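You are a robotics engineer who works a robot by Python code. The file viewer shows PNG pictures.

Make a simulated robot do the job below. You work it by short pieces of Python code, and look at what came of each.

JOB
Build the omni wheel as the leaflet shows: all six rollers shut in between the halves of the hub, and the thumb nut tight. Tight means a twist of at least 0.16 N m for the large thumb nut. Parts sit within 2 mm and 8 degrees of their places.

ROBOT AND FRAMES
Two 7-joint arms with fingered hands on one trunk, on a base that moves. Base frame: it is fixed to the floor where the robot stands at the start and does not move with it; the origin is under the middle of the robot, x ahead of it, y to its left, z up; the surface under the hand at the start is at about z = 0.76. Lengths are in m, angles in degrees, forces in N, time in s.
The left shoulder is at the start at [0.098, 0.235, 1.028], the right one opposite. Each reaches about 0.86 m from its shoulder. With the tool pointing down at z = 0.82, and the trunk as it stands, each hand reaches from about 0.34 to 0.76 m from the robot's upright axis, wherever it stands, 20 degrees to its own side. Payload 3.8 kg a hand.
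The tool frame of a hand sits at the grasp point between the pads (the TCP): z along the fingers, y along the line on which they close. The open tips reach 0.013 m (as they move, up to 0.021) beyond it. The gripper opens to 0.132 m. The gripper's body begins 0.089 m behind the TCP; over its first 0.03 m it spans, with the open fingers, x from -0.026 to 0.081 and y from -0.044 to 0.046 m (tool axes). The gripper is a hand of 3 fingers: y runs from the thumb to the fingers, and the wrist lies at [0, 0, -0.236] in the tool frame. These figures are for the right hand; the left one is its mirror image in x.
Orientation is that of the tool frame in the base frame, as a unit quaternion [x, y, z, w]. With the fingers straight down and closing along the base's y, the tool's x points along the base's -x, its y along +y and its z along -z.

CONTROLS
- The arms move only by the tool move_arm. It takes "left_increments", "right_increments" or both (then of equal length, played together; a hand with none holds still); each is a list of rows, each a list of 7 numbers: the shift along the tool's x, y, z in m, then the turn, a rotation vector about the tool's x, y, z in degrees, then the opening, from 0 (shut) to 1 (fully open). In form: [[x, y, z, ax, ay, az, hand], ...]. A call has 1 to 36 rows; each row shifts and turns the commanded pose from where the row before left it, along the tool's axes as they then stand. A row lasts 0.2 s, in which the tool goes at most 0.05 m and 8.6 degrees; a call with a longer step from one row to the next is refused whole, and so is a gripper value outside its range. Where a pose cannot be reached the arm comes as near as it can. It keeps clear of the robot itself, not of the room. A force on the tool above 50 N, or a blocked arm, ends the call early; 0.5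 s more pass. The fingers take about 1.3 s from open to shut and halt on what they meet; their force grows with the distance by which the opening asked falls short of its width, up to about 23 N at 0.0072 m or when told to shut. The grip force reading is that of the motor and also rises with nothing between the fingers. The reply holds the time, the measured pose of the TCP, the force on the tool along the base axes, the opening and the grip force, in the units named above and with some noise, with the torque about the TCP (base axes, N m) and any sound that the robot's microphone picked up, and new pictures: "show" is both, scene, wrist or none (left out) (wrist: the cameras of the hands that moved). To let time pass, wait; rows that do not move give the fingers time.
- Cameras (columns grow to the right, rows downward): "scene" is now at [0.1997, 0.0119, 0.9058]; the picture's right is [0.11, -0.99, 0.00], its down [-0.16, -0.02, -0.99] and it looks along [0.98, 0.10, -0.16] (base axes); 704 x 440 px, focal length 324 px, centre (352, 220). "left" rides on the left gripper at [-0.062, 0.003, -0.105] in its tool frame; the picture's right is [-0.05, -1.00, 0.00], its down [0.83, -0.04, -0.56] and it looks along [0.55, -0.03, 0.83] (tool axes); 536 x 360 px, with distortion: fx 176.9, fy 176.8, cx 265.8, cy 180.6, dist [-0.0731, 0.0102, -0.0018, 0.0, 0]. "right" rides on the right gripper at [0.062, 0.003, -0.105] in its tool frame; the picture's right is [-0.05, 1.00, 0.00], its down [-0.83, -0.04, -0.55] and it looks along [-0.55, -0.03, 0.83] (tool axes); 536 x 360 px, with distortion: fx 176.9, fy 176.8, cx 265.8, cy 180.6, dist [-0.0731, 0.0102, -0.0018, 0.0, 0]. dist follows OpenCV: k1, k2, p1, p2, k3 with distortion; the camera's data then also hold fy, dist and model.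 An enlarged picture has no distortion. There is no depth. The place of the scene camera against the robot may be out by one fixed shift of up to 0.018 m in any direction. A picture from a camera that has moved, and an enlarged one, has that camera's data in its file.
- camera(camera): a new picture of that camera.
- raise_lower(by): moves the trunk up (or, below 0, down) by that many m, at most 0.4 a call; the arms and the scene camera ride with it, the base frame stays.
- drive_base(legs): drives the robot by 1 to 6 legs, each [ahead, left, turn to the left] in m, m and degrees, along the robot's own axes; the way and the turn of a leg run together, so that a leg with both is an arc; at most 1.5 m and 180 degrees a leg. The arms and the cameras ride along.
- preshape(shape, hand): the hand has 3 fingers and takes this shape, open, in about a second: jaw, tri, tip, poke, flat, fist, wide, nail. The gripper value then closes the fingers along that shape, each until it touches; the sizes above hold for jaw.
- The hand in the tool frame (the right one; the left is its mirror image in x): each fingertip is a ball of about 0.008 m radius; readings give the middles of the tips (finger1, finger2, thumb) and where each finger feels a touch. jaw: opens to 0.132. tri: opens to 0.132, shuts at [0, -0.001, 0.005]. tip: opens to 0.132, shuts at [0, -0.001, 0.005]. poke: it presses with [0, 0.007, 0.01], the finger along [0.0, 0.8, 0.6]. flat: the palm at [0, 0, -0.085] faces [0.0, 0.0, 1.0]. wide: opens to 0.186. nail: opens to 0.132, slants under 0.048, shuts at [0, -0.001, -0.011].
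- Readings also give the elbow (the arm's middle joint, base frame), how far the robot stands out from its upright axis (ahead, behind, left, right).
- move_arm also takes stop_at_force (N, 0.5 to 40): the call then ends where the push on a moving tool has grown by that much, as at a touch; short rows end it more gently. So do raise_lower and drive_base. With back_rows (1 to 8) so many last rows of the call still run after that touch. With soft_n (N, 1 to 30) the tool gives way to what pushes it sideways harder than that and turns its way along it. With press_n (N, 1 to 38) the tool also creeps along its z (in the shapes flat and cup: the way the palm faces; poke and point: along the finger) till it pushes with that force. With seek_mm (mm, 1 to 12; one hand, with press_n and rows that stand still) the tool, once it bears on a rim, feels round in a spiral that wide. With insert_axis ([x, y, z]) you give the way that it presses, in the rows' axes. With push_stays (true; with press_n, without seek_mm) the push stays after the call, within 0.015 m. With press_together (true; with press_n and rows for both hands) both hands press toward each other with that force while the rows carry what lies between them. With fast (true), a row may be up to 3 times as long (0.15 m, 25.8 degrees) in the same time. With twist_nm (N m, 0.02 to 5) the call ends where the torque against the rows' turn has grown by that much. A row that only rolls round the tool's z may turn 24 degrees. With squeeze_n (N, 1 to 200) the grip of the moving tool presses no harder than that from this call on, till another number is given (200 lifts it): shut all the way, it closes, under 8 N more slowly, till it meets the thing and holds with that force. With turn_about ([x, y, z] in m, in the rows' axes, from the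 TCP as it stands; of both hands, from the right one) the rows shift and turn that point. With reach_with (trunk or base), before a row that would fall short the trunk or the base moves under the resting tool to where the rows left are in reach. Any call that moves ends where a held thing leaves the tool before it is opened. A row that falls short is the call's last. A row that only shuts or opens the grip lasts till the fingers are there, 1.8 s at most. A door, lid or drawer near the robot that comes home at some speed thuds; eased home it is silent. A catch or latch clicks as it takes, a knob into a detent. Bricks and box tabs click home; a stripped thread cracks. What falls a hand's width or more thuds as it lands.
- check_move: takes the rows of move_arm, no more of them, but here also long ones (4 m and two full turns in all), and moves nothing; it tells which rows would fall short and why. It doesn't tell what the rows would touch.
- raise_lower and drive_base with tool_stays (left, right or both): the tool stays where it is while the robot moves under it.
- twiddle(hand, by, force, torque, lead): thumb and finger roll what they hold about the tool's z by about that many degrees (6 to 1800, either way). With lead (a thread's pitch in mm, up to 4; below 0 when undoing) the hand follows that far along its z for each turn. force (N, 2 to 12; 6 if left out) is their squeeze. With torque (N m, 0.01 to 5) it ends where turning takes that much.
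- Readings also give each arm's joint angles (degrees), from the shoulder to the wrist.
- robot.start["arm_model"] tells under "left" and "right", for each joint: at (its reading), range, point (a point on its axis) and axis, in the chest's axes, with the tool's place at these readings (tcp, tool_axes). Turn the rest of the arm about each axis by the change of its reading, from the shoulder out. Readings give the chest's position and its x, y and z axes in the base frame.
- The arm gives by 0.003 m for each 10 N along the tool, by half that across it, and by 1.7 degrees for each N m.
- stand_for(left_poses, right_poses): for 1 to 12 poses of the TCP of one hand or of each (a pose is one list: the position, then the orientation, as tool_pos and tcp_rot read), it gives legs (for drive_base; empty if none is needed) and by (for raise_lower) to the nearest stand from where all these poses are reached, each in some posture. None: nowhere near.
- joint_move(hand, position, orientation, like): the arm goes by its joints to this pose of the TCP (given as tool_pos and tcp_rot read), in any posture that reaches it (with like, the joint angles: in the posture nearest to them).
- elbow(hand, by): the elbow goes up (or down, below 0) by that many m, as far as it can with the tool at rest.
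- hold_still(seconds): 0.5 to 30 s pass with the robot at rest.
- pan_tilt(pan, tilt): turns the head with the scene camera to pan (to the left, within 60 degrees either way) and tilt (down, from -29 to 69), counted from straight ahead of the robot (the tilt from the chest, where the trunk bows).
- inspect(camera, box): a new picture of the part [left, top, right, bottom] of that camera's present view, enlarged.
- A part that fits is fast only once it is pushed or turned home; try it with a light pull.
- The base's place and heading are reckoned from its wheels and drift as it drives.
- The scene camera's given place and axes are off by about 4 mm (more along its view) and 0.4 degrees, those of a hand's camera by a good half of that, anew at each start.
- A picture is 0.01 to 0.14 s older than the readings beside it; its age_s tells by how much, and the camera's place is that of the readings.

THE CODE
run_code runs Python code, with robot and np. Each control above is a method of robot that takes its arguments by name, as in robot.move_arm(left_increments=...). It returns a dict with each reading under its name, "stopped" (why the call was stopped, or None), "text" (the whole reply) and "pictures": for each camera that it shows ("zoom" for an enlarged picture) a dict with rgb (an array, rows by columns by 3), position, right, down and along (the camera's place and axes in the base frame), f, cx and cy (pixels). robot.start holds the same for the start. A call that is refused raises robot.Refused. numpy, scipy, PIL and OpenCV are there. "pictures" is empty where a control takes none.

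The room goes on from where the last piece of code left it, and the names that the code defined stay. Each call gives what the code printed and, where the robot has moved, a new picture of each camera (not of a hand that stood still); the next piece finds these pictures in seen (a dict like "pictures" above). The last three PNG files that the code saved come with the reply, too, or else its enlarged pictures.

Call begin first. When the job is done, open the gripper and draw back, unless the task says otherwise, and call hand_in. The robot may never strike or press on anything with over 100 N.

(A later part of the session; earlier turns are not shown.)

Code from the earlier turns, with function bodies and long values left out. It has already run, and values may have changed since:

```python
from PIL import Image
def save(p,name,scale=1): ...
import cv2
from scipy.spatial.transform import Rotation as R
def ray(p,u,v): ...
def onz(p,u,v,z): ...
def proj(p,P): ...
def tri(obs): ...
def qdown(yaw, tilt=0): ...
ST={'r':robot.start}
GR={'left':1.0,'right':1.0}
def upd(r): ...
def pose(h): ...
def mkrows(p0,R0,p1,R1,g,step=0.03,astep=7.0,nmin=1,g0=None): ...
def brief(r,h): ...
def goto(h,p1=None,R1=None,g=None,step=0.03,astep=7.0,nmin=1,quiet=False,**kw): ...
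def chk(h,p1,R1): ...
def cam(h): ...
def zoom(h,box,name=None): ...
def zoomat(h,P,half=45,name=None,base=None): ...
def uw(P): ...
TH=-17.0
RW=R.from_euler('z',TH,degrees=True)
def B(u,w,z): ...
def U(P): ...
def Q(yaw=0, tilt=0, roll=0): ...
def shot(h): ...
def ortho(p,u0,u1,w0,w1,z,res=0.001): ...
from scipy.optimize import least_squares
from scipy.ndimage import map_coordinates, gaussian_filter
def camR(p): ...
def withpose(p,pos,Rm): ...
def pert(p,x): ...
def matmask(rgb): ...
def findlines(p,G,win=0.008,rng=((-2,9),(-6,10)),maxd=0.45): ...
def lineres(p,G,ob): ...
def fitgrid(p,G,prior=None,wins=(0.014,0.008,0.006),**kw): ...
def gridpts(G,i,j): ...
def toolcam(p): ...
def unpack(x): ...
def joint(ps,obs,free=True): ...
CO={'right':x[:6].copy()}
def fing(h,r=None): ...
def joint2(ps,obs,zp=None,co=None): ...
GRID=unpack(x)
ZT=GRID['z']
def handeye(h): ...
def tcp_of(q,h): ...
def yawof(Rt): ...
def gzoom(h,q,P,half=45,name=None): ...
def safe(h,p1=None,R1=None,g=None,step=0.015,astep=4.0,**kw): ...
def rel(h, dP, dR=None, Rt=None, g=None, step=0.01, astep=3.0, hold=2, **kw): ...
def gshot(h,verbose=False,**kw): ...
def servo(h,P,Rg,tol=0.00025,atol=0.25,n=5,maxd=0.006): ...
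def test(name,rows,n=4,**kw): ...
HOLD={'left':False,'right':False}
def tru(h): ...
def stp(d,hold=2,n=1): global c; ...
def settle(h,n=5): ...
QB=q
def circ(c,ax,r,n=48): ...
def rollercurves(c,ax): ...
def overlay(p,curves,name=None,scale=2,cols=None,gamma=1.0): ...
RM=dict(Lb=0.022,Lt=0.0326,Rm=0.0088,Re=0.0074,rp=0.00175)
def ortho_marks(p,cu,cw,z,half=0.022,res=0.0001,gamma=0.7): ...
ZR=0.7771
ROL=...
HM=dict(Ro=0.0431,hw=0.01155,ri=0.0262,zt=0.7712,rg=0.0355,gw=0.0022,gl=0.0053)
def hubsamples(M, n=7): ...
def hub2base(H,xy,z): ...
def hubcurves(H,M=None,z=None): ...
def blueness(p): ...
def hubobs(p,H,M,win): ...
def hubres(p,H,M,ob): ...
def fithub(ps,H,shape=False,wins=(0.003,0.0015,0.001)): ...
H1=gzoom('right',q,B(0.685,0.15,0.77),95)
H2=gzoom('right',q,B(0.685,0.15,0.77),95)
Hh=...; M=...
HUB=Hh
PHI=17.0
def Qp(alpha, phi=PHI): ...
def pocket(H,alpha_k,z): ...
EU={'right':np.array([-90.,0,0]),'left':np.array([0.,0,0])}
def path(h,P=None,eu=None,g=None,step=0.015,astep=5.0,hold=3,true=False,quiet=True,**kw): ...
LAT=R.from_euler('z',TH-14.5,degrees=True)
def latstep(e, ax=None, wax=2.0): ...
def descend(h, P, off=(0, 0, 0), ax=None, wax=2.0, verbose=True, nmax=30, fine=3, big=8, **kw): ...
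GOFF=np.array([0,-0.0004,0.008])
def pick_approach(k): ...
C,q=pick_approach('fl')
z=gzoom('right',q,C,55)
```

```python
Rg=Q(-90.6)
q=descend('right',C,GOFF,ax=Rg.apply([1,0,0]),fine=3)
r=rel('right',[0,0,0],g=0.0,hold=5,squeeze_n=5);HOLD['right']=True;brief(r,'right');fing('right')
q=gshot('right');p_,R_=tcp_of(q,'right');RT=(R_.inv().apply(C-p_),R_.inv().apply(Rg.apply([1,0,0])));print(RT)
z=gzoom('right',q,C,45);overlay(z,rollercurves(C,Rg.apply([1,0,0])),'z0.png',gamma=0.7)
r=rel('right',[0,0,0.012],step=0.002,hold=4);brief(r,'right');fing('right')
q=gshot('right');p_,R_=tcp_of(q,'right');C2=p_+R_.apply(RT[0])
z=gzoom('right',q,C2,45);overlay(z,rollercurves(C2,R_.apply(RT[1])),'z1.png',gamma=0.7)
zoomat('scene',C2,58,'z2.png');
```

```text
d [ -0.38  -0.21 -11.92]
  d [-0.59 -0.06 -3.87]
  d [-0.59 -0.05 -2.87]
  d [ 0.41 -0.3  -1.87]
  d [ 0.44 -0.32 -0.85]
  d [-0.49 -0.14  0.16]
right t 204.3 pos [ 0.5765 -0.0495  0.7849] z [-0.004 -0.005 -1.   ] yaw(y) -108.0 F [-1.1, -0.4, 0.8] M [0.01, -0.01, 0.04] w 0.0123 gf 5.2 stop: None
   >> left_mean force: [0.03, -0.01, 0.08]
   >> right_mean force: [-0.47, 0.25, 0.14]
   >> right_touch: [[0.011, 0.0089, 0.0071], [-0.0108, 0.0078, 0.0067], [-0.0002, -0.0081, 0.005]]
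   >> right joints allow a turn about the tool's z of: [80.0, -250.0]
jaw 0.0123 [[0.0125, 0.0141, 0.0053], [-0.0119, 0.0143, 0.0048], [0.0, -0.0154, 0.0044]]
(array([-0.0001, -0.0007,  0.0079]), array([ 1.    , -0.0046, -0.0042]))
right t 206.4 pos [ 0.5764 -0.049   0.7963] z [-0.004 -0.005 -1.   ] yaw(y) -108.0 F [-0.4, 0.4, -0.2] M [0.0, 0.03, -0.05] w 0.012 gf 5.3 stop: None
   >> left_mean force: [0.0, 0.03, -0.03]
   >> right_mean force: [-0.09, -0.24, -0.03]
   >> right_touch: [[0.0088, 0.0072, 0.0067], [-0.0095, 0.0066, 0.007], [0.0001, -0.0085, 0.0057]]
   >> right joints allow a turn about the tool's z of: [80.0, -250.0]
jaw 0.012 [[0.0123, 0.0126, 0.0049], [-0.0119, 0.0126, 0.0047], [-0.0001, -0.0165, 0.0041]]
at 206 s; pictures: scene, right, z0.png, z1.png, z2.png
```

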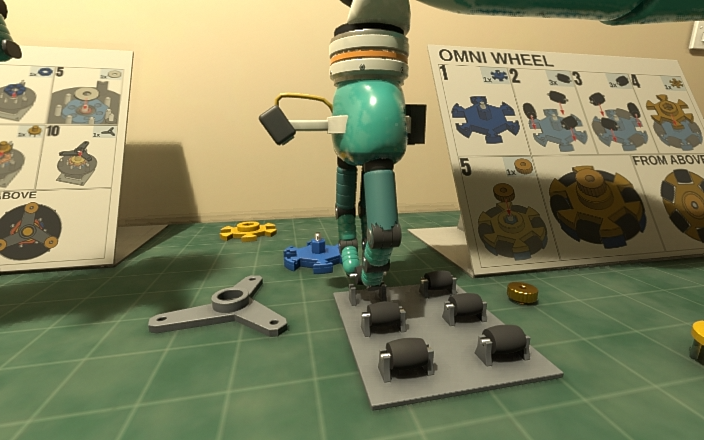

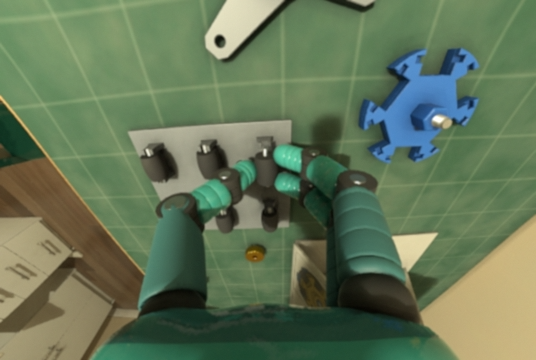

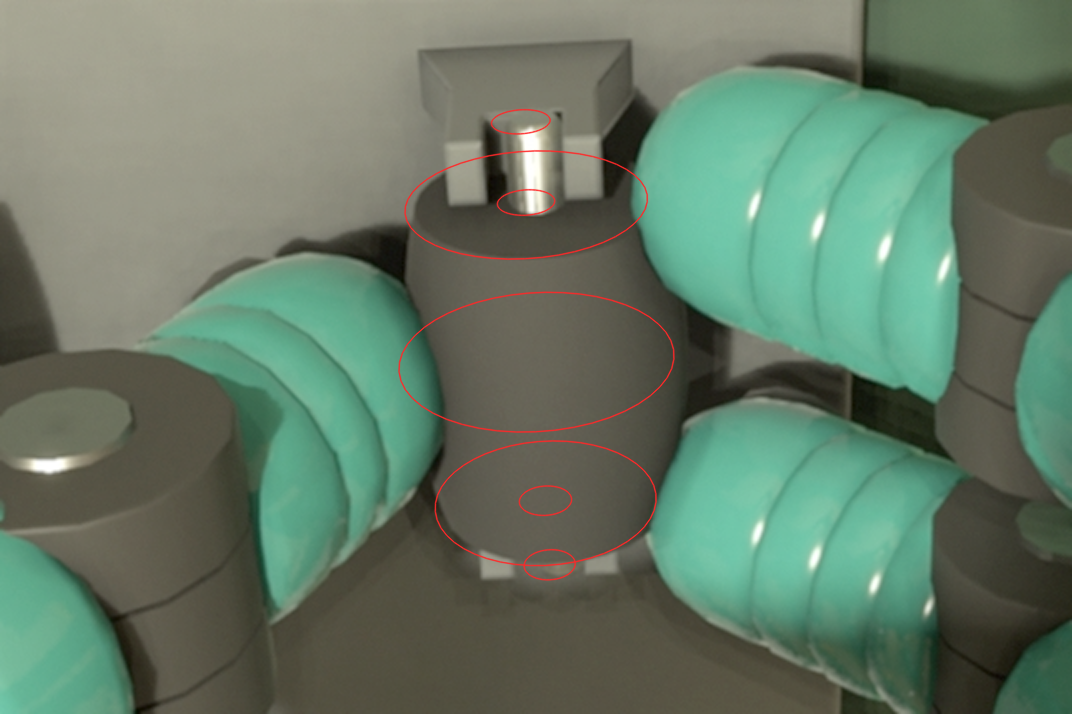

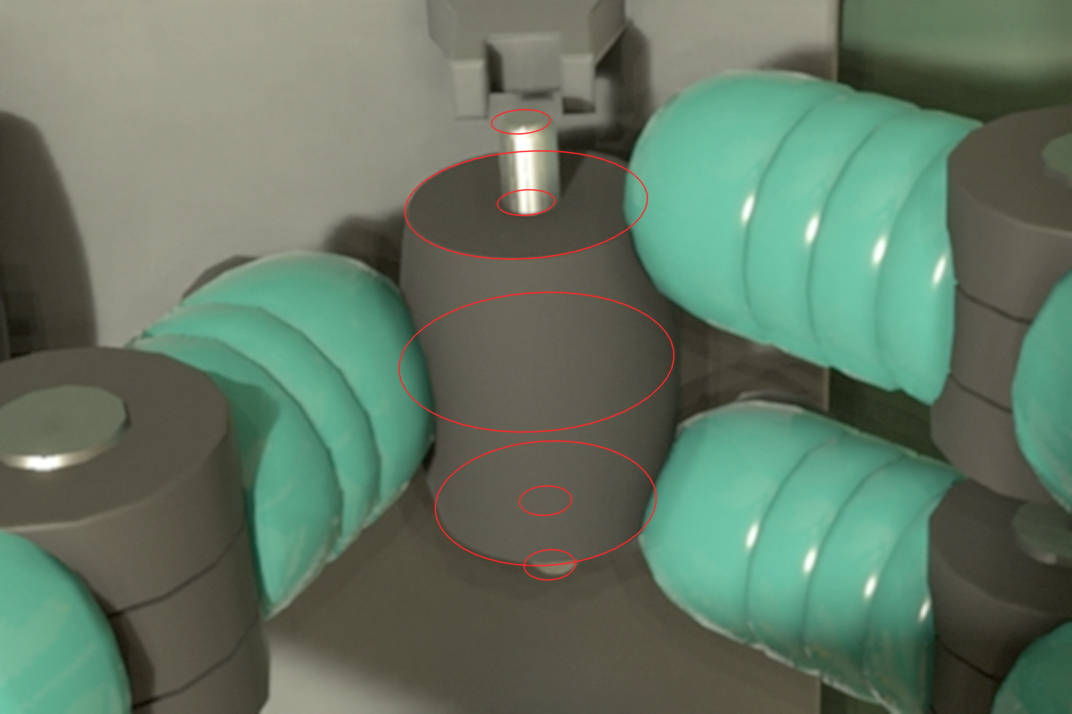

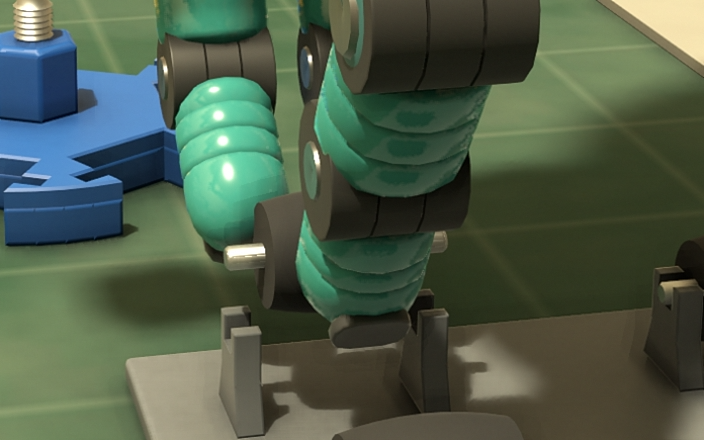

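```python
def roller_now(q):
    p_,R_=tcp_of(q,'right');return p_+R_.apply(RT[0]),R_.apply(RT[1])
def report(q,al):
    c,ax=roller_now(q);a=np.radians(al+HUB[2]-30);n=RW.apply([np.cos(a),np.sin(a),0]);t=RW.apply([-np.sin(a),np.cos(a),0])
    d=c-B(HUB[0],HUB[1],ZT)
    ax=ax*np.sign(ax@t)
    print('  roller: radial %.2f axial %.2f height %.2f yaw %.2f pitch %.2f'%((d@n-HM['rg'])*1000,d@t*1000,d[2]*1000,np.degrees(ax@n),np.degrees(ax[2])))
def look(al,name='z0.png',half=60,refit=True):
    global HUB
    q=gshot('right');c,ax=roller_now(q)
    if refit:
        zh=gzoom('right',q,B(HUB[0],HUB[1],0.77),110);HUB,_=fithub([zh],HUB,wins=(0.0015,0.001))
    z=gzoom('right',q,c,half)
    rc=rollercurves(c,ax);overlay(z,rc+hubcurves(HUB),name,gamma=0.7,cols=[(255,40,40)]*len(rc)+[(255,255,0)])
    report(q,al);return q
def carry(al,h=0.026):
    psi=(al+HUB[2]-30-90+200)%360-200;eu=[psi,0,-PHI]
    Pc=pocket(HUB,al+HUB[2]-30,ZT+h);Pt=Pc-Q(*eu).apply(RT[0])
    path('right',np.r_[pose('right')[0][:2],0.835])
    path('right',np.r_[Pt[:2],0.835],eu)
    path('right',Pt+[0,0,0.012],true=True,hold=5)
    q=descend('right',Pc,RT[0],ax=Q(*eu).apply([1,0,0]),fine=1)
    print(ST['r']['right_joint angles']);fing('right')
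    return q
RT=(np.array([0,-0.0005,0.0079]),np.array([1,0,-0.004]))
q=carry(90);q=look(90)
zoomat('scene',roller_now(q)[0],58,'z1.png');
```

```text
d [ -0.26  -0.09 -12.33]
  d [-0.44  0.14 -4.63]
  d [-0.42  0.21 -1.02]
  d [-0.42  0.19 -0.01]
[122.0, 28.5, -81.3, 68.6, 87.7, -101.1, -24.3]
jaw 0.0103 [[0.0123, 0.0126, 0.0049], [-0.0121, 0.0137, 0.0054], [-0.0006, -0.015, 0.0055]]
  hub [685.31 150.85] 30.05 n 60 med 0.049 
  roller: radial -0.06 axial -0.30 height 26.01 yaw 0.14 pitch 0.35
at 218 s; pictures: scene, right, z0.png, z1.png
```

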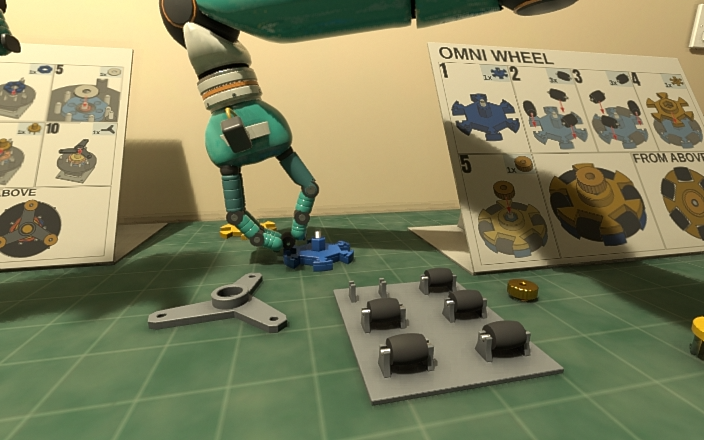

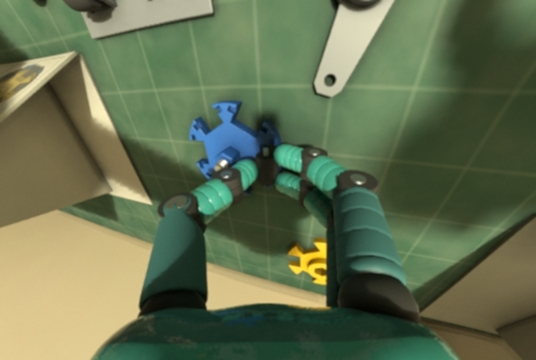

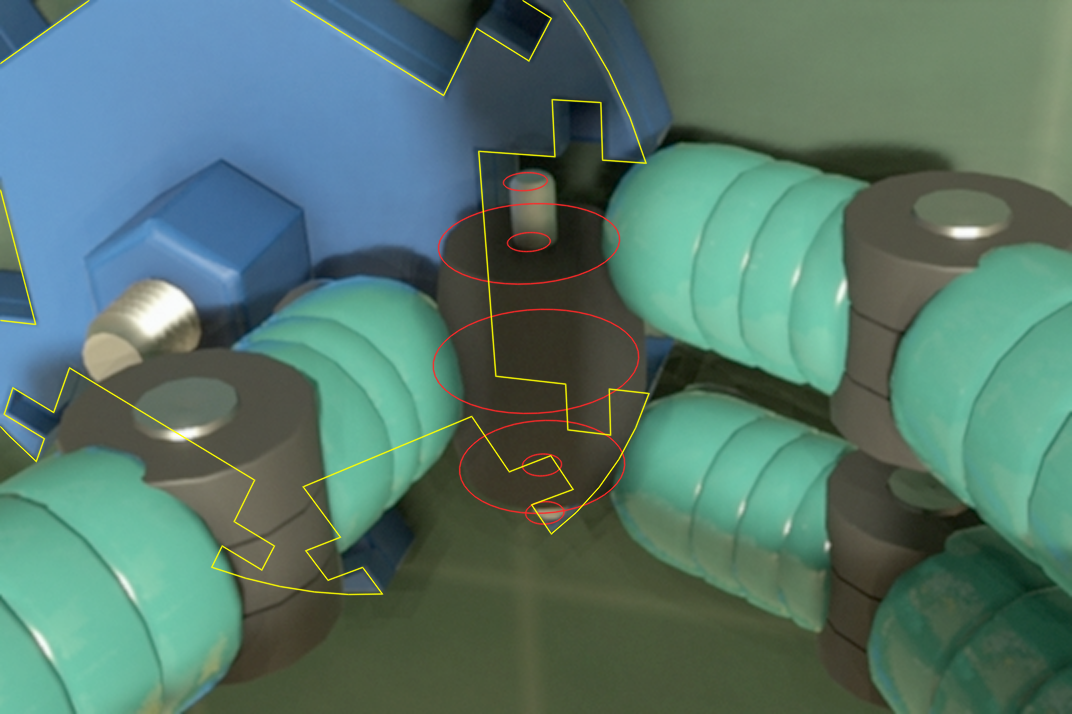

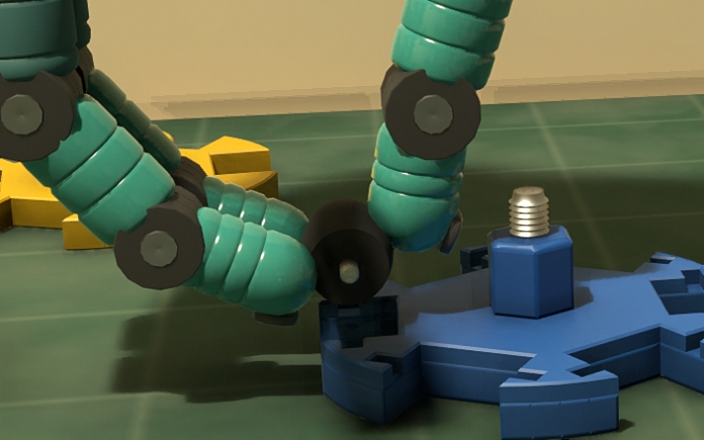

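```python
s=shot('scene')
pts=[(B(HUB[0],HUB[1],0.7938),(317.3,231.5)),(onz(QB,198,84,0.7632),(562.5,371)),(onz(QB,339,77,0.7632),(372.5,400.5))]
print([np.round(proj(s,P)[0]-uv,1) for P,uv in pts])
so=least_squares(lambda x:np.r_[np.concatenate([proj(pert(s,np.r_[x,0,0,0]),P)[0]-uv for P,uv in pts]),x/0.02],np.zeros(3));print(so.x,so.fun)
s1=pert(s,np.r_[so.x,0,0,0])
sq,xx,ob,res=fitgrid(s1,GRID,wins=(0.012,0.007,0.006),maxd=0.5);print(len(ob),np.median(np.abs(res)),xx[:3]*1000,np.degrees(xx[3:]))
CO['scene']=np.r_[camR(s).inv().apply(sq['position']-s['position']),(camR(s).inv()*camR(sq)).as_rotvec()];print(CO['scene'])
def sshot():
    p=shot('scene');q0=pert(p,CO['scene']);q,xx,ob,res=fitgrid(q0,GRID,prior=(0.002,0.01),wins=(0.007,0.006),maxd=0.5);q['raw']=p
    return q
def slook(P,curves,name,half=58,cols=None):
    sq=sshot();z=gzoom('scene',sq,P,half);overlay(z,curves,name,scale=1.5,gamma=0.6,cols=cols);return z
c_,ax=roller_now(q);rc=rollercurves(c_,ax)
zs=slook(c_,rc+hubcurves(HUB),'z1.png',cols=[(255,40,40)]*len(rc)+[(255,255,0)])
zh=gzoom('right',q,c_,45);overlay(zh,rc,'z0.png',gamma=0.55);
```

```text
[array([ 1.9, -4.4]), array([11.6, -3.8]), array([ 3.9, -0.1])]
[ 0.0017 -0.0052 -0.0081] [ 1.1116 -0.2504 -0.1341 -1.2422 -0.3797  1.1964  0.0867 -0.2606 -0.4036]
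151 0.029267234462010957 [-1.1188  0.2732 -0.303 ] [0.0795 0.2469 0.103 ]
[ 0.0006 -0.0049 -0.0084  0.0014  0.0043  0.0018]
at 218 s; pictures: z1.png, z0.png
```

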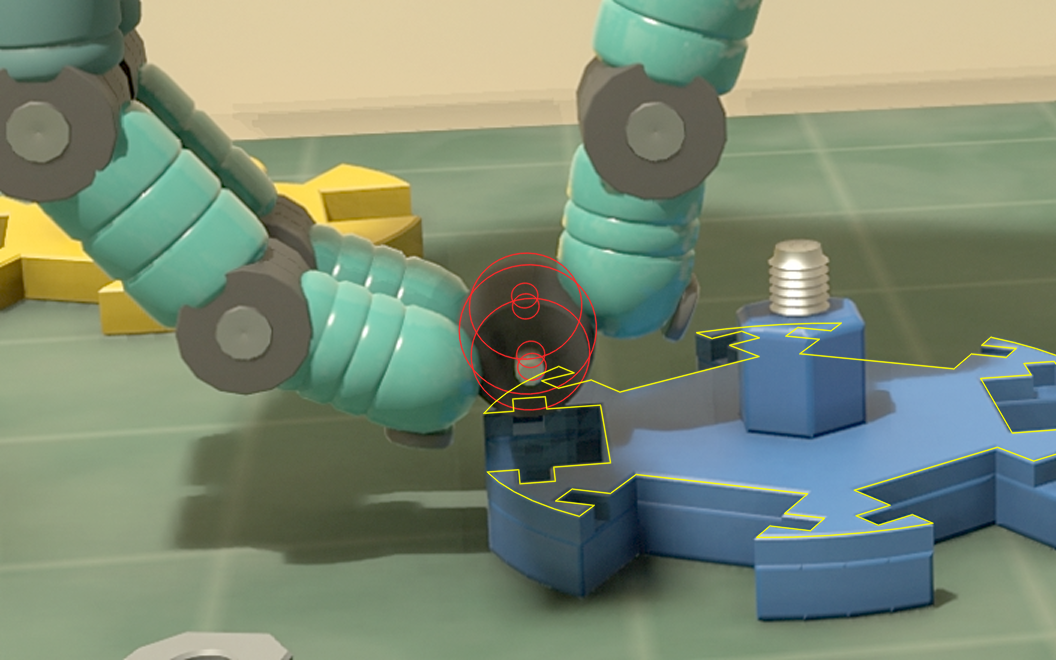

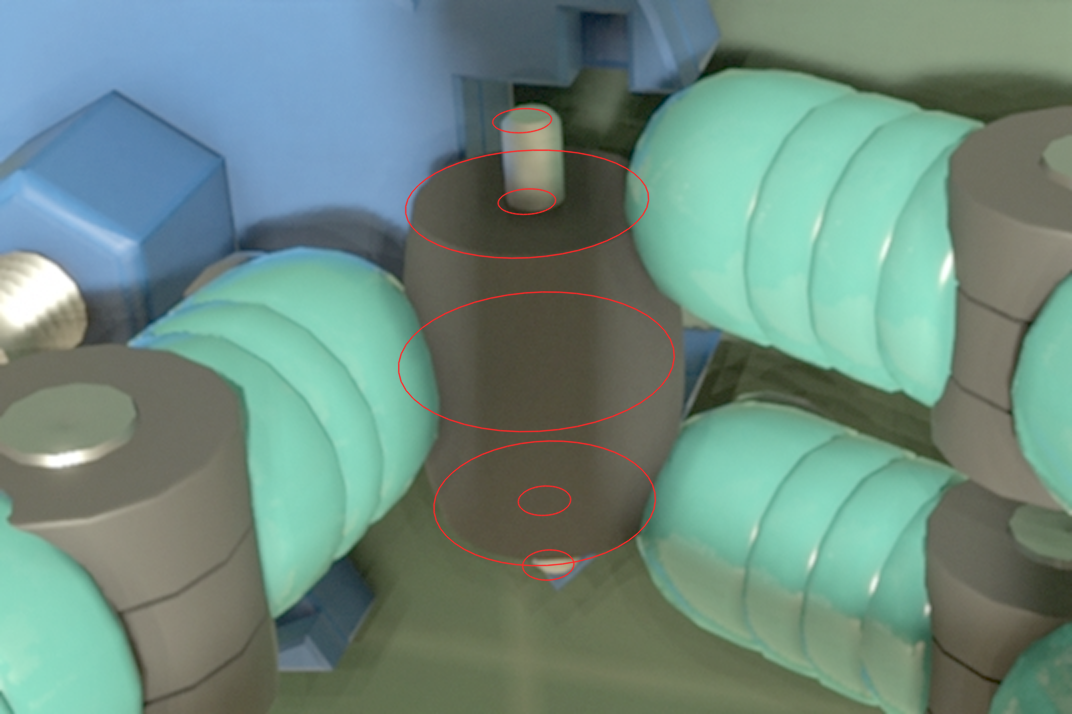

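```python
X,e=tri([(zh,531/2,117/2),(zs,529/1.5,371/1.5)]);p_,R_=tcp_of(q,'right');Xt=R_.inv().apply(X-p_);print(Xt*1000,e)
def tool_ray_z(z,q,u,v,zt):
    p_,R_=tcp_of(q,'right');o,d=ray(z,u,v);o=R_.inv().apply(o-p_);d=R_.inv().apply(d);return o+d*(zt-o[2])/d[2]
Yt=tool_ray_z(zh,q,551/2,560/2,Xt[2]);print(Yt*1000)
ax=(Xt-Yt);print(np.linalg.norm(ax));ax/=np.linalg.norm(ax)
RT=(Xt-ax*RM['Lt']/2,ax);print(RT)
al=90
axb=R_.apply([1,0,0])
q=descend('right',pocket(HUB,al+HUB[2]-30,ZT+0.020),RT[0],ax=axb,fine=1)
q=look(al,'z0.png');fing('right')
c_,ax=roller_now(q);rc=rollercurves(c_,ax)
zs=slook(c_,rc+hubcurves(HUB),'z1.png',cols=[(255,40,40)]*len(rc)+[(255,255,0)])
```

```text
[16.3341  0.0254  8.2173] [array([-0.,  0.]), array([-0.,  0.])]
[-16.081   -0.3008   8.2173]
0.032416820409065794
(array([ 0.    , -0.0001,  0.0082]), array([0.9999, 0.0101, 0.    ]))
  d [-0.27 -0.21 -5.6 ]
  d [-0.23 -0.26 -0.65]
  d [-0.21 -0.28  0.4 ]
  hub [685.34 150.82] 30.02 n 64 med 0.052 
  roller: radial 0.30 axial -0.16 height 19.61 yaw 0.60 pitch -0.03
jaw 0.0103 [[0.0123, 0.0126, 0.0049], [-0.0121, 0.0137, 0.0054], [-0.0006, -0.015, 0.0055]]
at 221 s; pictures: scene, right, z0.png, z1.png
```

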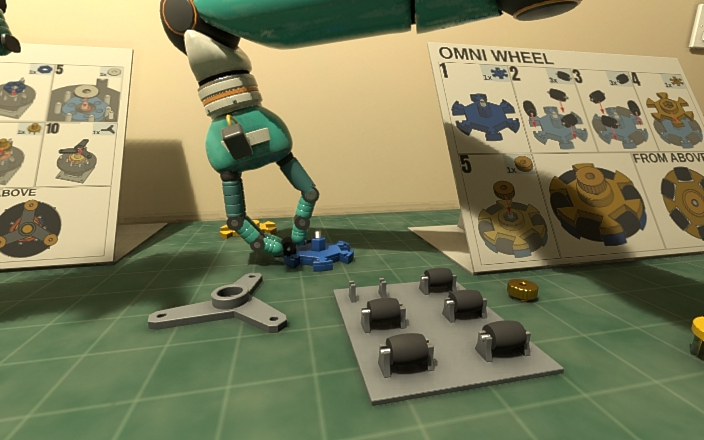

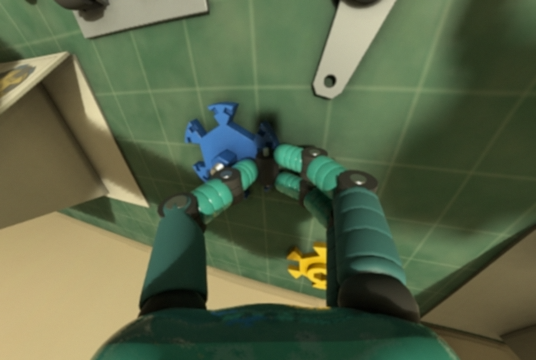

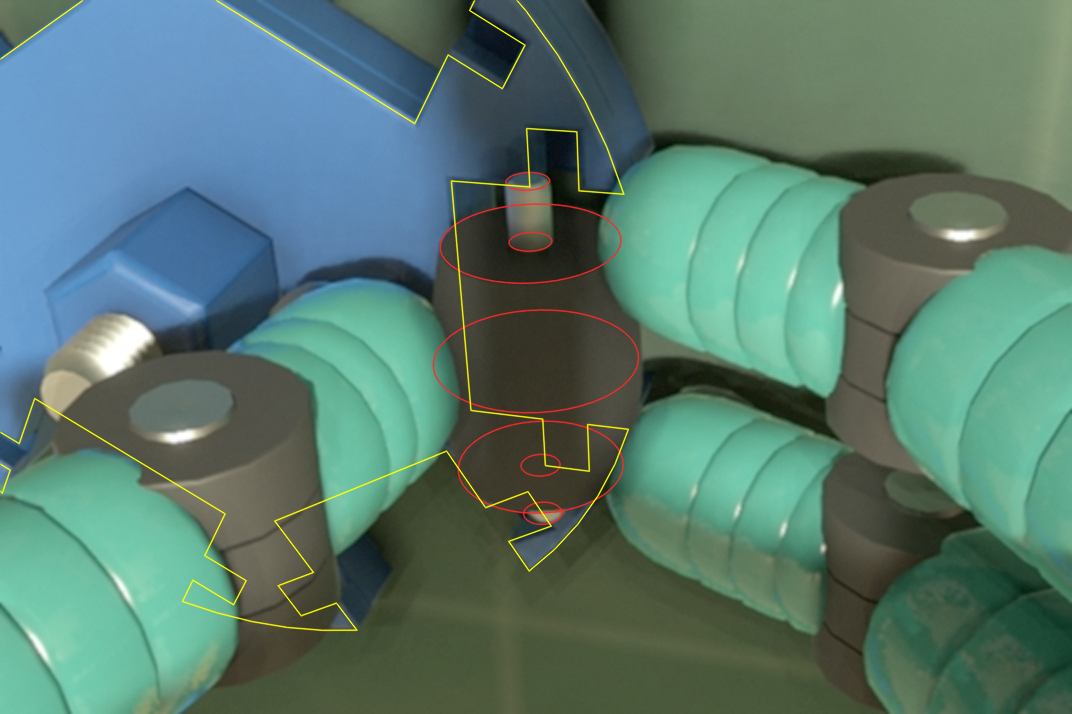

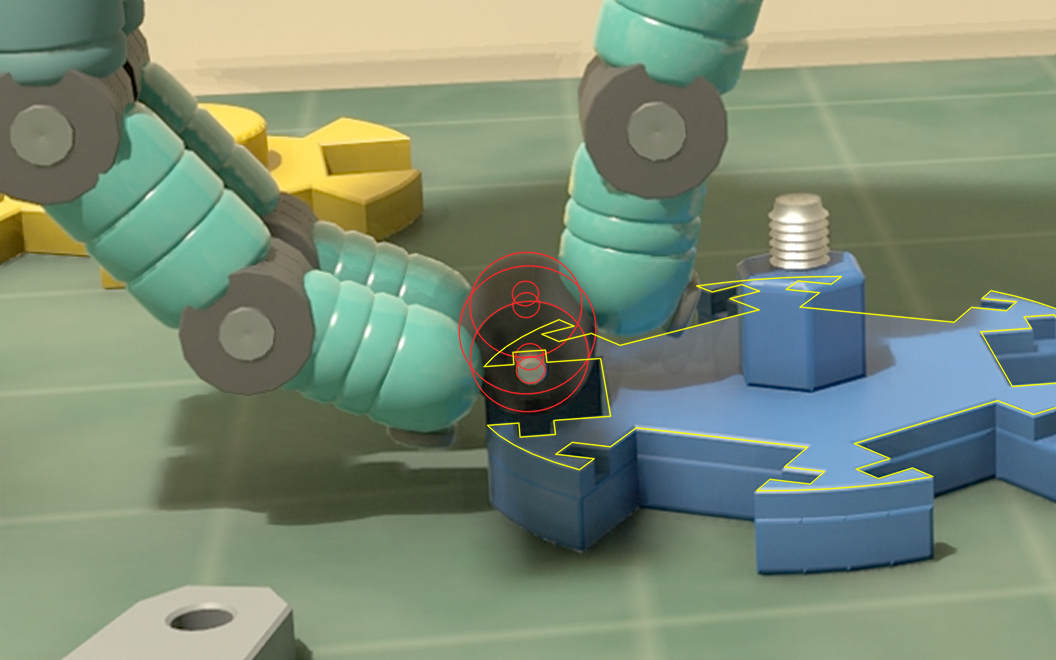

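```python
def down(n,h='right'):
    for i in range(n):
        r=rel(h,[0,0,-0.001],hold=4)
        print('   F',r.get(h+'_mean force'),r.get(h+'_touch'),r[h+'_width'])
        if abs(r[h+'_mean force'][2])>1.2: return r
    return r
print([k for k in ST['r'].keys()])
r=down(6)
q=look(al,'z0.png');fing('right')
c_,ax=roller_now(q);rc=rollercurves(c_,ax)
zs=slook(c_,rc+hubcurves(HUB),'z1.png',cols=[(255,40,40)]*len(rc)+[(255,255,0)])
```

```text
['stopped', 'text', 'time_s', 'left_tool_pos', 'left_tcp_rot', 'left_ft_force', 'left_mean force', 'left_moment', 'left_width', 'left_grip_force', 'left_shape', 'left_fingertips', 'left_joint angles', 'left_elbow', 'right_tool_pos', 'right_tcp_rot', 'right_ft_force', 'right_mean force', 'right_moment', 'right_width', 'right_grip_force', 'right_shape', 'right_fingertips', 'right_touch', 'right_joint angles', 'right_elbow', "right joints allow a turn about the tool's z of", 'trunk travel left (down, up)', 'robot x, y, heading', 'stands out', 'chest position', 'chest axes', 'head pan, tilt', 'pictures']
   F [-0.15, -0.07, 0.19] [[0.0102, 0.0086, 0.0064], [-0.0098, 0.0082, 0.0071], [-0.0007, -0.0073, 0.0051]] 0.0126
   F [0.01, 0.18, 0.31] [[0.0097, 0.0074, 0.0064], [-0.0103, 0.0085, 0.0065], [-0.0005, -0.0076, 0.0047]] 0.0127
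   F [0.21, 0.11, -0.13] [[0.0098, 0.0076, 0.0071], [-0.0092, 0.0084, 0.0078], [0.0003, -0.0077, 0.0038]] 0.0127
   F [-0.21, -0.03, -0.11] [[0.01, 0.0072, 0.0073], [-0.01, 0.0078, 0.0068], [0.0002, -0.0086, 0.0048]] 0.0127
   F [0.02, 0.0, -0.2] [[0.0093, 0.0074, 0.0078], [-0.0101, 0.0078, 0.0061], [-0.0009, -0.0083, 0.0055]] 0.0119
   F [-0.31, -0.16, -0.04] [[0.0103, 0.0074, 0.0067], [-0.0098, 0.0078, 0.0067], [0.0, -0.0078, 0.0059]] 0.0119
  hub [685.34 150.79] 30.05 n 76 med 0.052 
  roller: radial 0.57 axial -0.05 height 12.88 yaw 0.63 pitch -0.04
jaw 0.0119 [[0.012, 0.0143, 0.0047], [-0.0121, 0.0137, 0.0054], [0.0003, -0.0146, 0.004]]
at 228 s; pictures: scene, right, z0.png, z1.png
```

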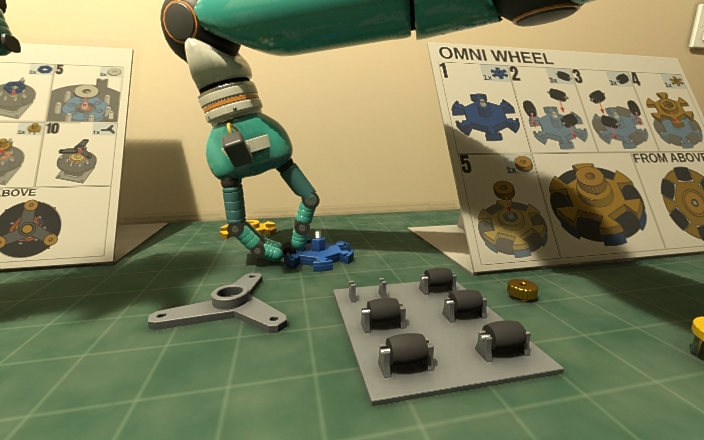

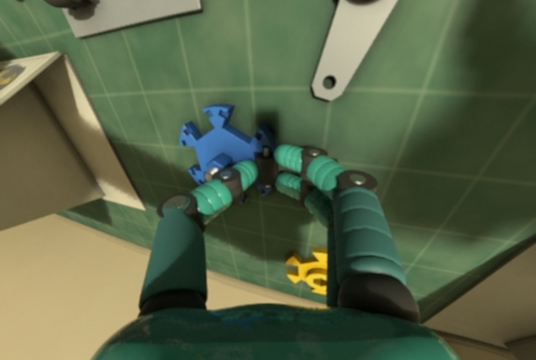

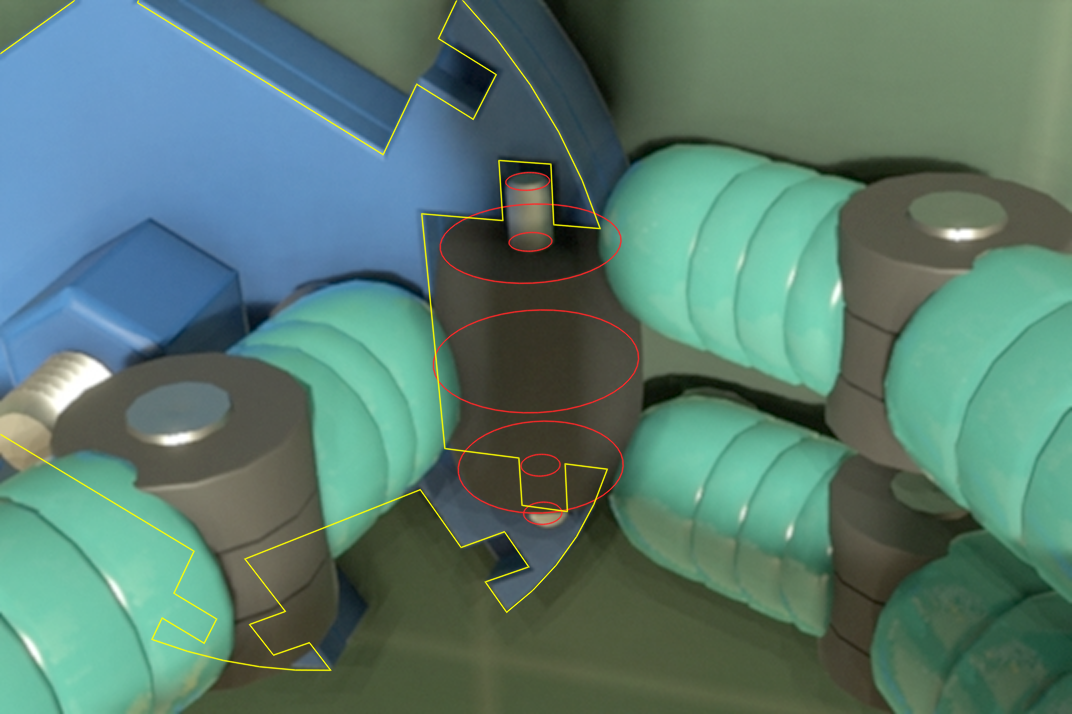

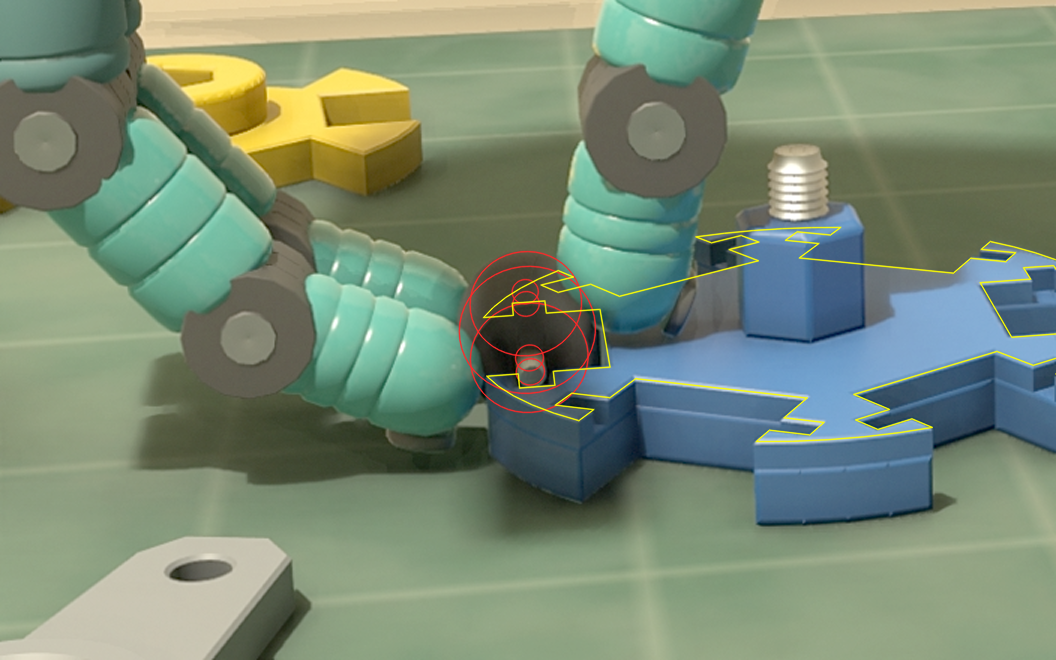

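```python
def seated_curves(als):
    cs=[]
    for a in als:
        b=np.radians(a+HUB[2]-30);cs+=rollercurves(pocket(HUB,a+HUB[2]-30,ZT+0.009),RW.apply([-np.sin(b),np.cos(b),0]))
    return cs
r=rel('right',[0,0,0],g=0.15,hold=4);HOLD['right']=False;brief(r,'right');fing('right')
q=gshot('right');c_=pocket(HUB,al,ZT+0.009)
gzoom('right',q,c_,60,'z0.png')
zs=slook(c_,[],'z1.png')
```

```text
right t 229.8 pos [ 0.7114 -0.02    0.7803] z [-0.088 -0.279 -0.956] yaw(y) -17.0 F [-0.4, -0.2, -0.1] M [0.02, 0.03, 0.04] w 0.0182 gf 0.1 stop: None
   >> left_mean force: [-0.02, 0.2, 0.15]
   >> right_mean force: [0.0, 0.03, 0.03]
   >> right joints allow a turn about the tool's z of: [200.0, -140.0]
jaw 0.0182 [[0.0115, 0.0181, 0.0061], [-0.0116, 0.0191, 0.0056], [0.0001, -0.0197, 0.0042]]
at 230 s; pictures: scene, right, z0.png, z1.png
```

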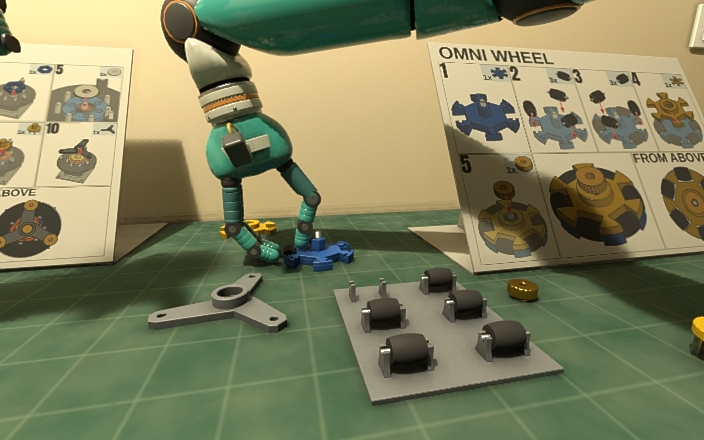

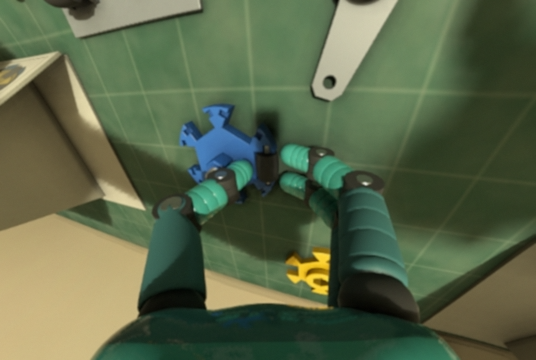

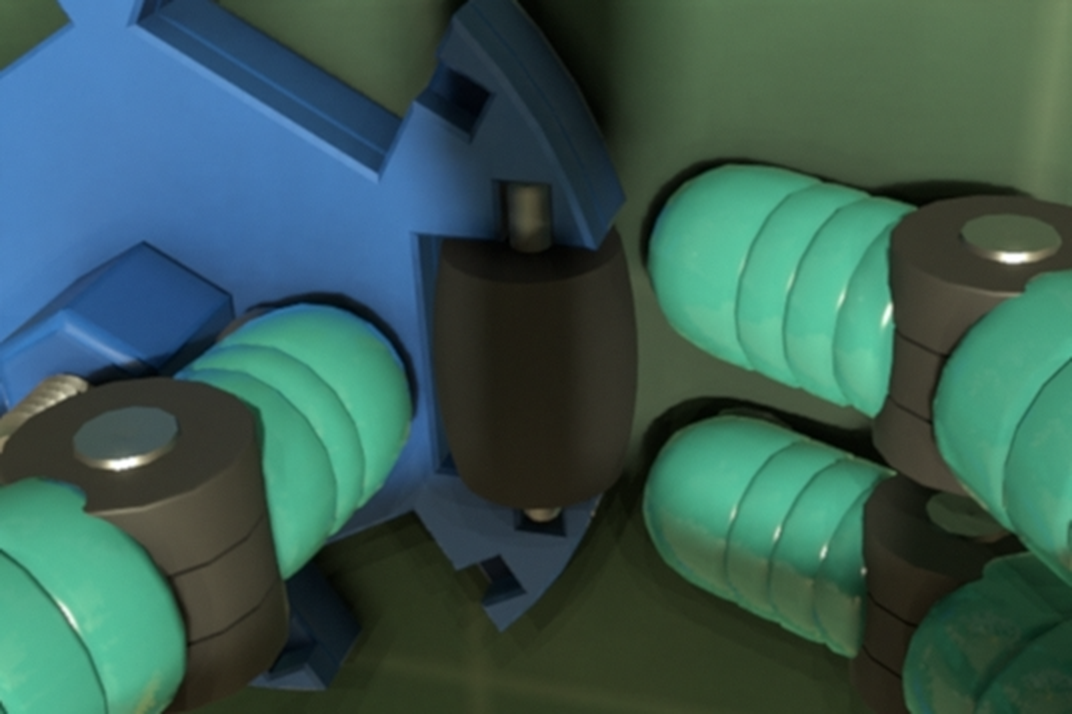

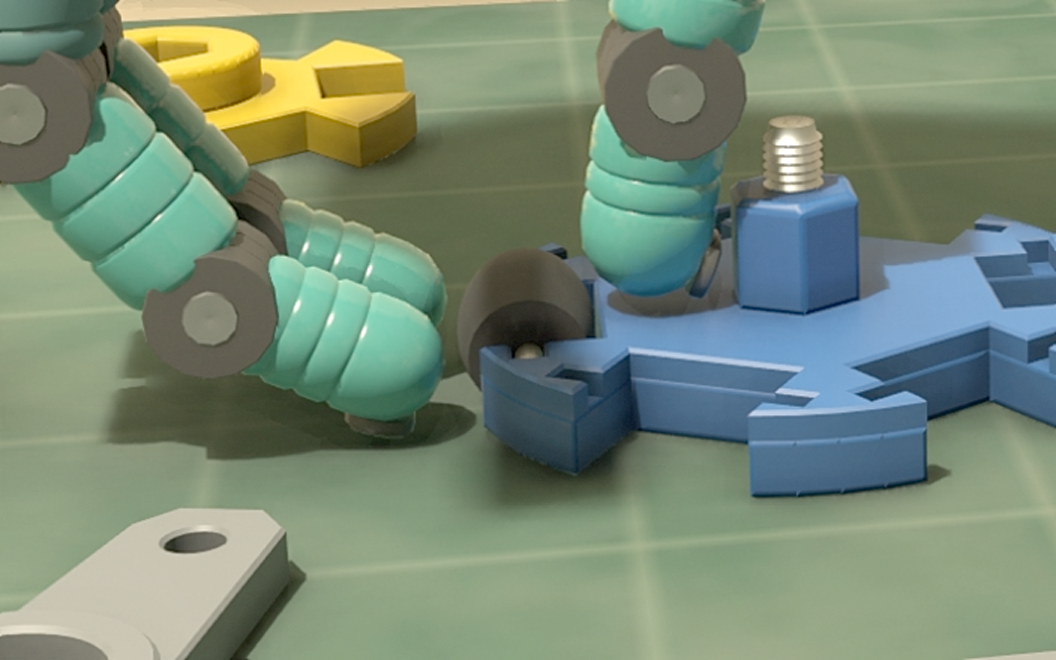

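```python
def retract():
    Rt=pose('right')[1];d=-Rt.apply([0,0,1])*0.5+np.array([0,0,0.5])
    r=rel('right',d*0.012,step=0.002,hold=0)
    r=rel('right',[0,0,0.04],step=0.008,hold=2)
    if 'right_touch' in r: brief(r,'right')
def pick(k):
    global RT
    C,q=pick_approach(k);Rg=Q(-90.6)
    q=descend('right',C,GOFF,ax=Rg.apply([1,0,0]),fine=3,verbose=False)
    if 'right_touch' in ST['r']: raise RuntimeError('touch before closing')
    r=rel('right',[0,0,0],g=0.0,hold=5,squeeze_n=5);HOLD['right']=True
    q=gshot('right');p_,R_=tcp_of(q,'right');c=R_.inv().apply(C-p_);print('  at grip',c*1000,r['right_width'],r['right_grip_force'],r.get('right_touch'))
    RT=(np.array([c[0],-0.0002,c[2]+0.0003]),np.array([1,0.004,0.]))
    r=rel('right',[0,0,0.014],step=0.002,hold=2);print('  lifted',r['right_width'],r['right_grip_force'],r['right_mean force'])
def views(al):
    global zh,zs
    q=look(al,'z2.png');c_,ax=roller_now(q);rc=rollercurves(c_,ax)
    zs=slook(c_,rc+hubcurves(HUB),'z1.png',cols=[(255,40,40)]*len(rc)+[(255,255,0)])
    return q
retract()
pick('fr')
al=330
q=carry(al,0.021);q=views(al)
```

```text
d [-0.18  0.22 -9.66]
  d [ 0.04  1.07 -1.93]
  d [-0.18  0.07 -0.93]
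  d [-0.39 -0.9   0.08]
  d [-0.2   0.1   0.07]
  at grip [0.0905 0.0738 8.0564] 0.0117 4.4 [[0.0096, 0.0086, 0.0067], [-0.0099, 0.0078, 0.0059], [0.0002, -0.0084, 0.0072]]
  lifted 0.0115 4.8 [0.44, 0.04, 0.38]
  d [ -0.17  -0.16 -11.88]
  d [-0.15 -0.1  -4.75]
  d [-0.2  -0.03 -0.86]
  d [-0.18 -0.06  0.16]
[115.3, 40.1, -78.5, 55.7, 108.6, -91.8, 70.2]
jaw 0.0114 [[0.0119, 0.0134, 0.0053], [-0.0124, 0.0144, 0.0043], [0.0005, -0.0144, 0.0033]]
  hub [684.99 150.98] 30.12 n 57 med 0.055 
  roller: radial 0.53 axial 0.11 height 20.83 yaw 0.27 pitch 0.15
at 268 s; pictures: scene, right, z2.png, z1.png
```

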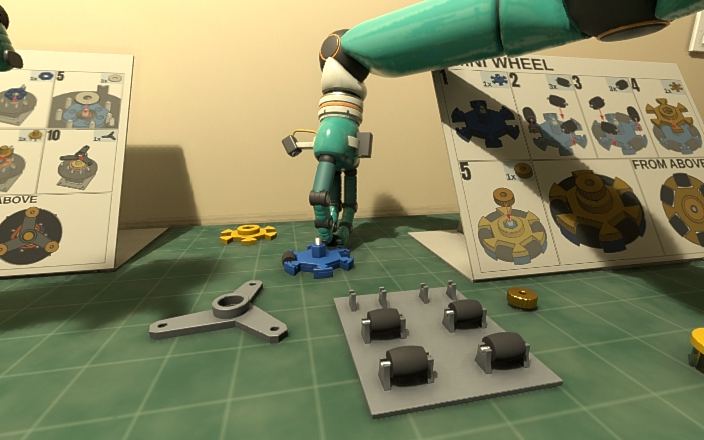

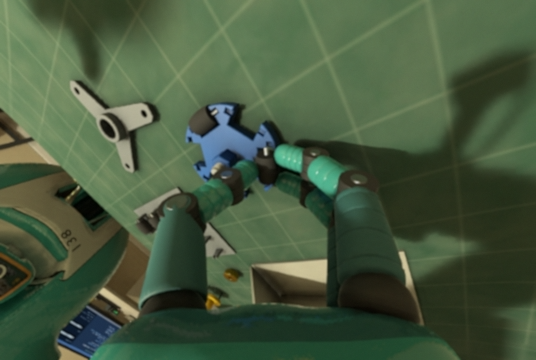

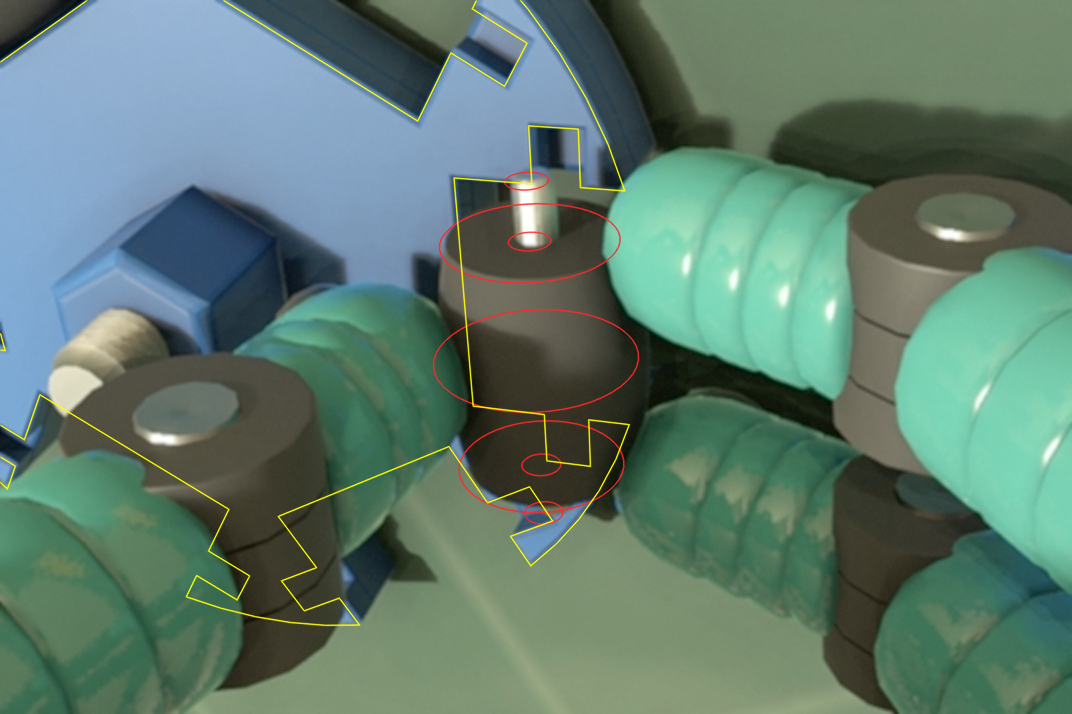

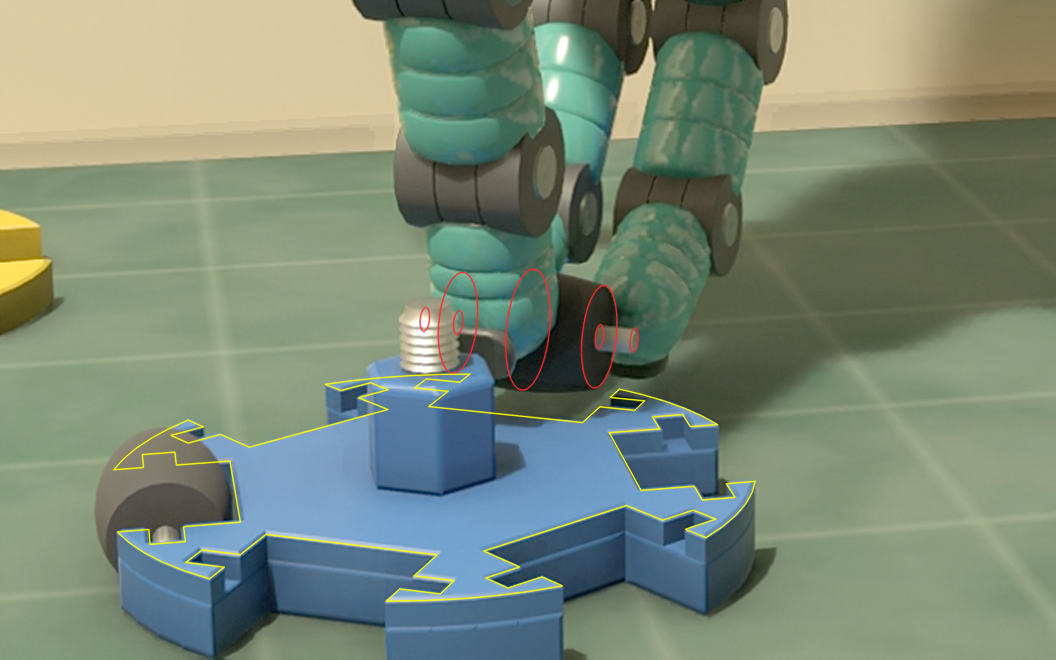

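```python
def toolview(q,name=None):
    # hand camera picture laid flat in the tool plane through the roller's axis, with the model outline
    c_,ax=roller_now(q);z=gzoom('right',q,c_,45);p_,R_=tcp_of(q,'right');res=0.00006
    xs=np.arange(0.021,-0.021,-res);ys=np.arange(-0.013,0.013,res);XX,YY=np.meshgrid(xs,ys,indexing='ij')
    uv=proj(z,p_+R_.apply(np.stack([XX.ravel(),YY.ravel(),np.full(XX.size,RT[0][2])],1))).reshape(*XX.shape,2).astype(np.float32)-0.5
    im=cv2.remap(z['rgb'],uv[...,0],uv[...,1],cv2.INTER_CUBIC);im=((im/255.)**0.55*255).astype(np.uint8)
    def px(x,y): return (int(round((y+0.013)/res)),int(round((0.021-x)/res)))
    for k in range(-3,4): cv2.line(im,px(0.021,k/1000),px(0.0195 if k else 0.0185,k/1000),(255,255,0),1)
    for cv in rollercurves(c_,ax):
        o=R_.inv().apply(z['position']-p_);d=R_.inv().apply(cv-z['position']);X=o+d*((RT[0][2]-o[2])/d[:,2])[:,None]
        cv2.polylines(im,[np.array([px(x,y) for x,y,_ in X],np.int32)],False,(255,40,40),1,cv2.LINE_AA)
    if name: Image.fromarray(im).save(name)
    return im
def lower(al,h,**kw):
    axb=pose('right')[1].apply([1,0,0])
    return descend('right',pocket(HUB,al+HUB[2]-30,ZT+h),RT[0],ax=axb,wax=1.0,**kw)
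RT=(np.array([0.0001,0.0004,0.0086]),np.array([1,0.004,0.]))
toolview(q,'z0.png')
q=lower(al,0.0195,fine=1)
q=lower(al,0.0132,fine=7);q=views(al);print(ST['r']['right_mean force'],ST['r']['right_touch'])
```

```text
d [-0.94  0.41 -0.93]
  d [-0.51 -0.18  0.21]
  d [-0.51 -0.19 -6.09]
  d [-0.5  -0.2  -5.06]
  d [-0.5  -0.21 -3.98]
  d [-0.48 -0.21 -2.94]
  d [-0.49 -0.17 -1.47]
  d [-0.45 -0.08 -0.44]
  hub [685.01 151.  ] 30.11 n 64 med 0.049 
  roller: radial 0.36 axial 0.28 height 13.64 yaw 0.28 pitch 0.14
[-0.11, -0.24, -0.03] [[0.0098, 0.0085, 0.0058], [-0.0107, 0.0078, 0.006], [0.0002, -0.0089, 0.0063]]
at 276 s; pictures: scene, right, z0.png, z2.png, z1.png
```

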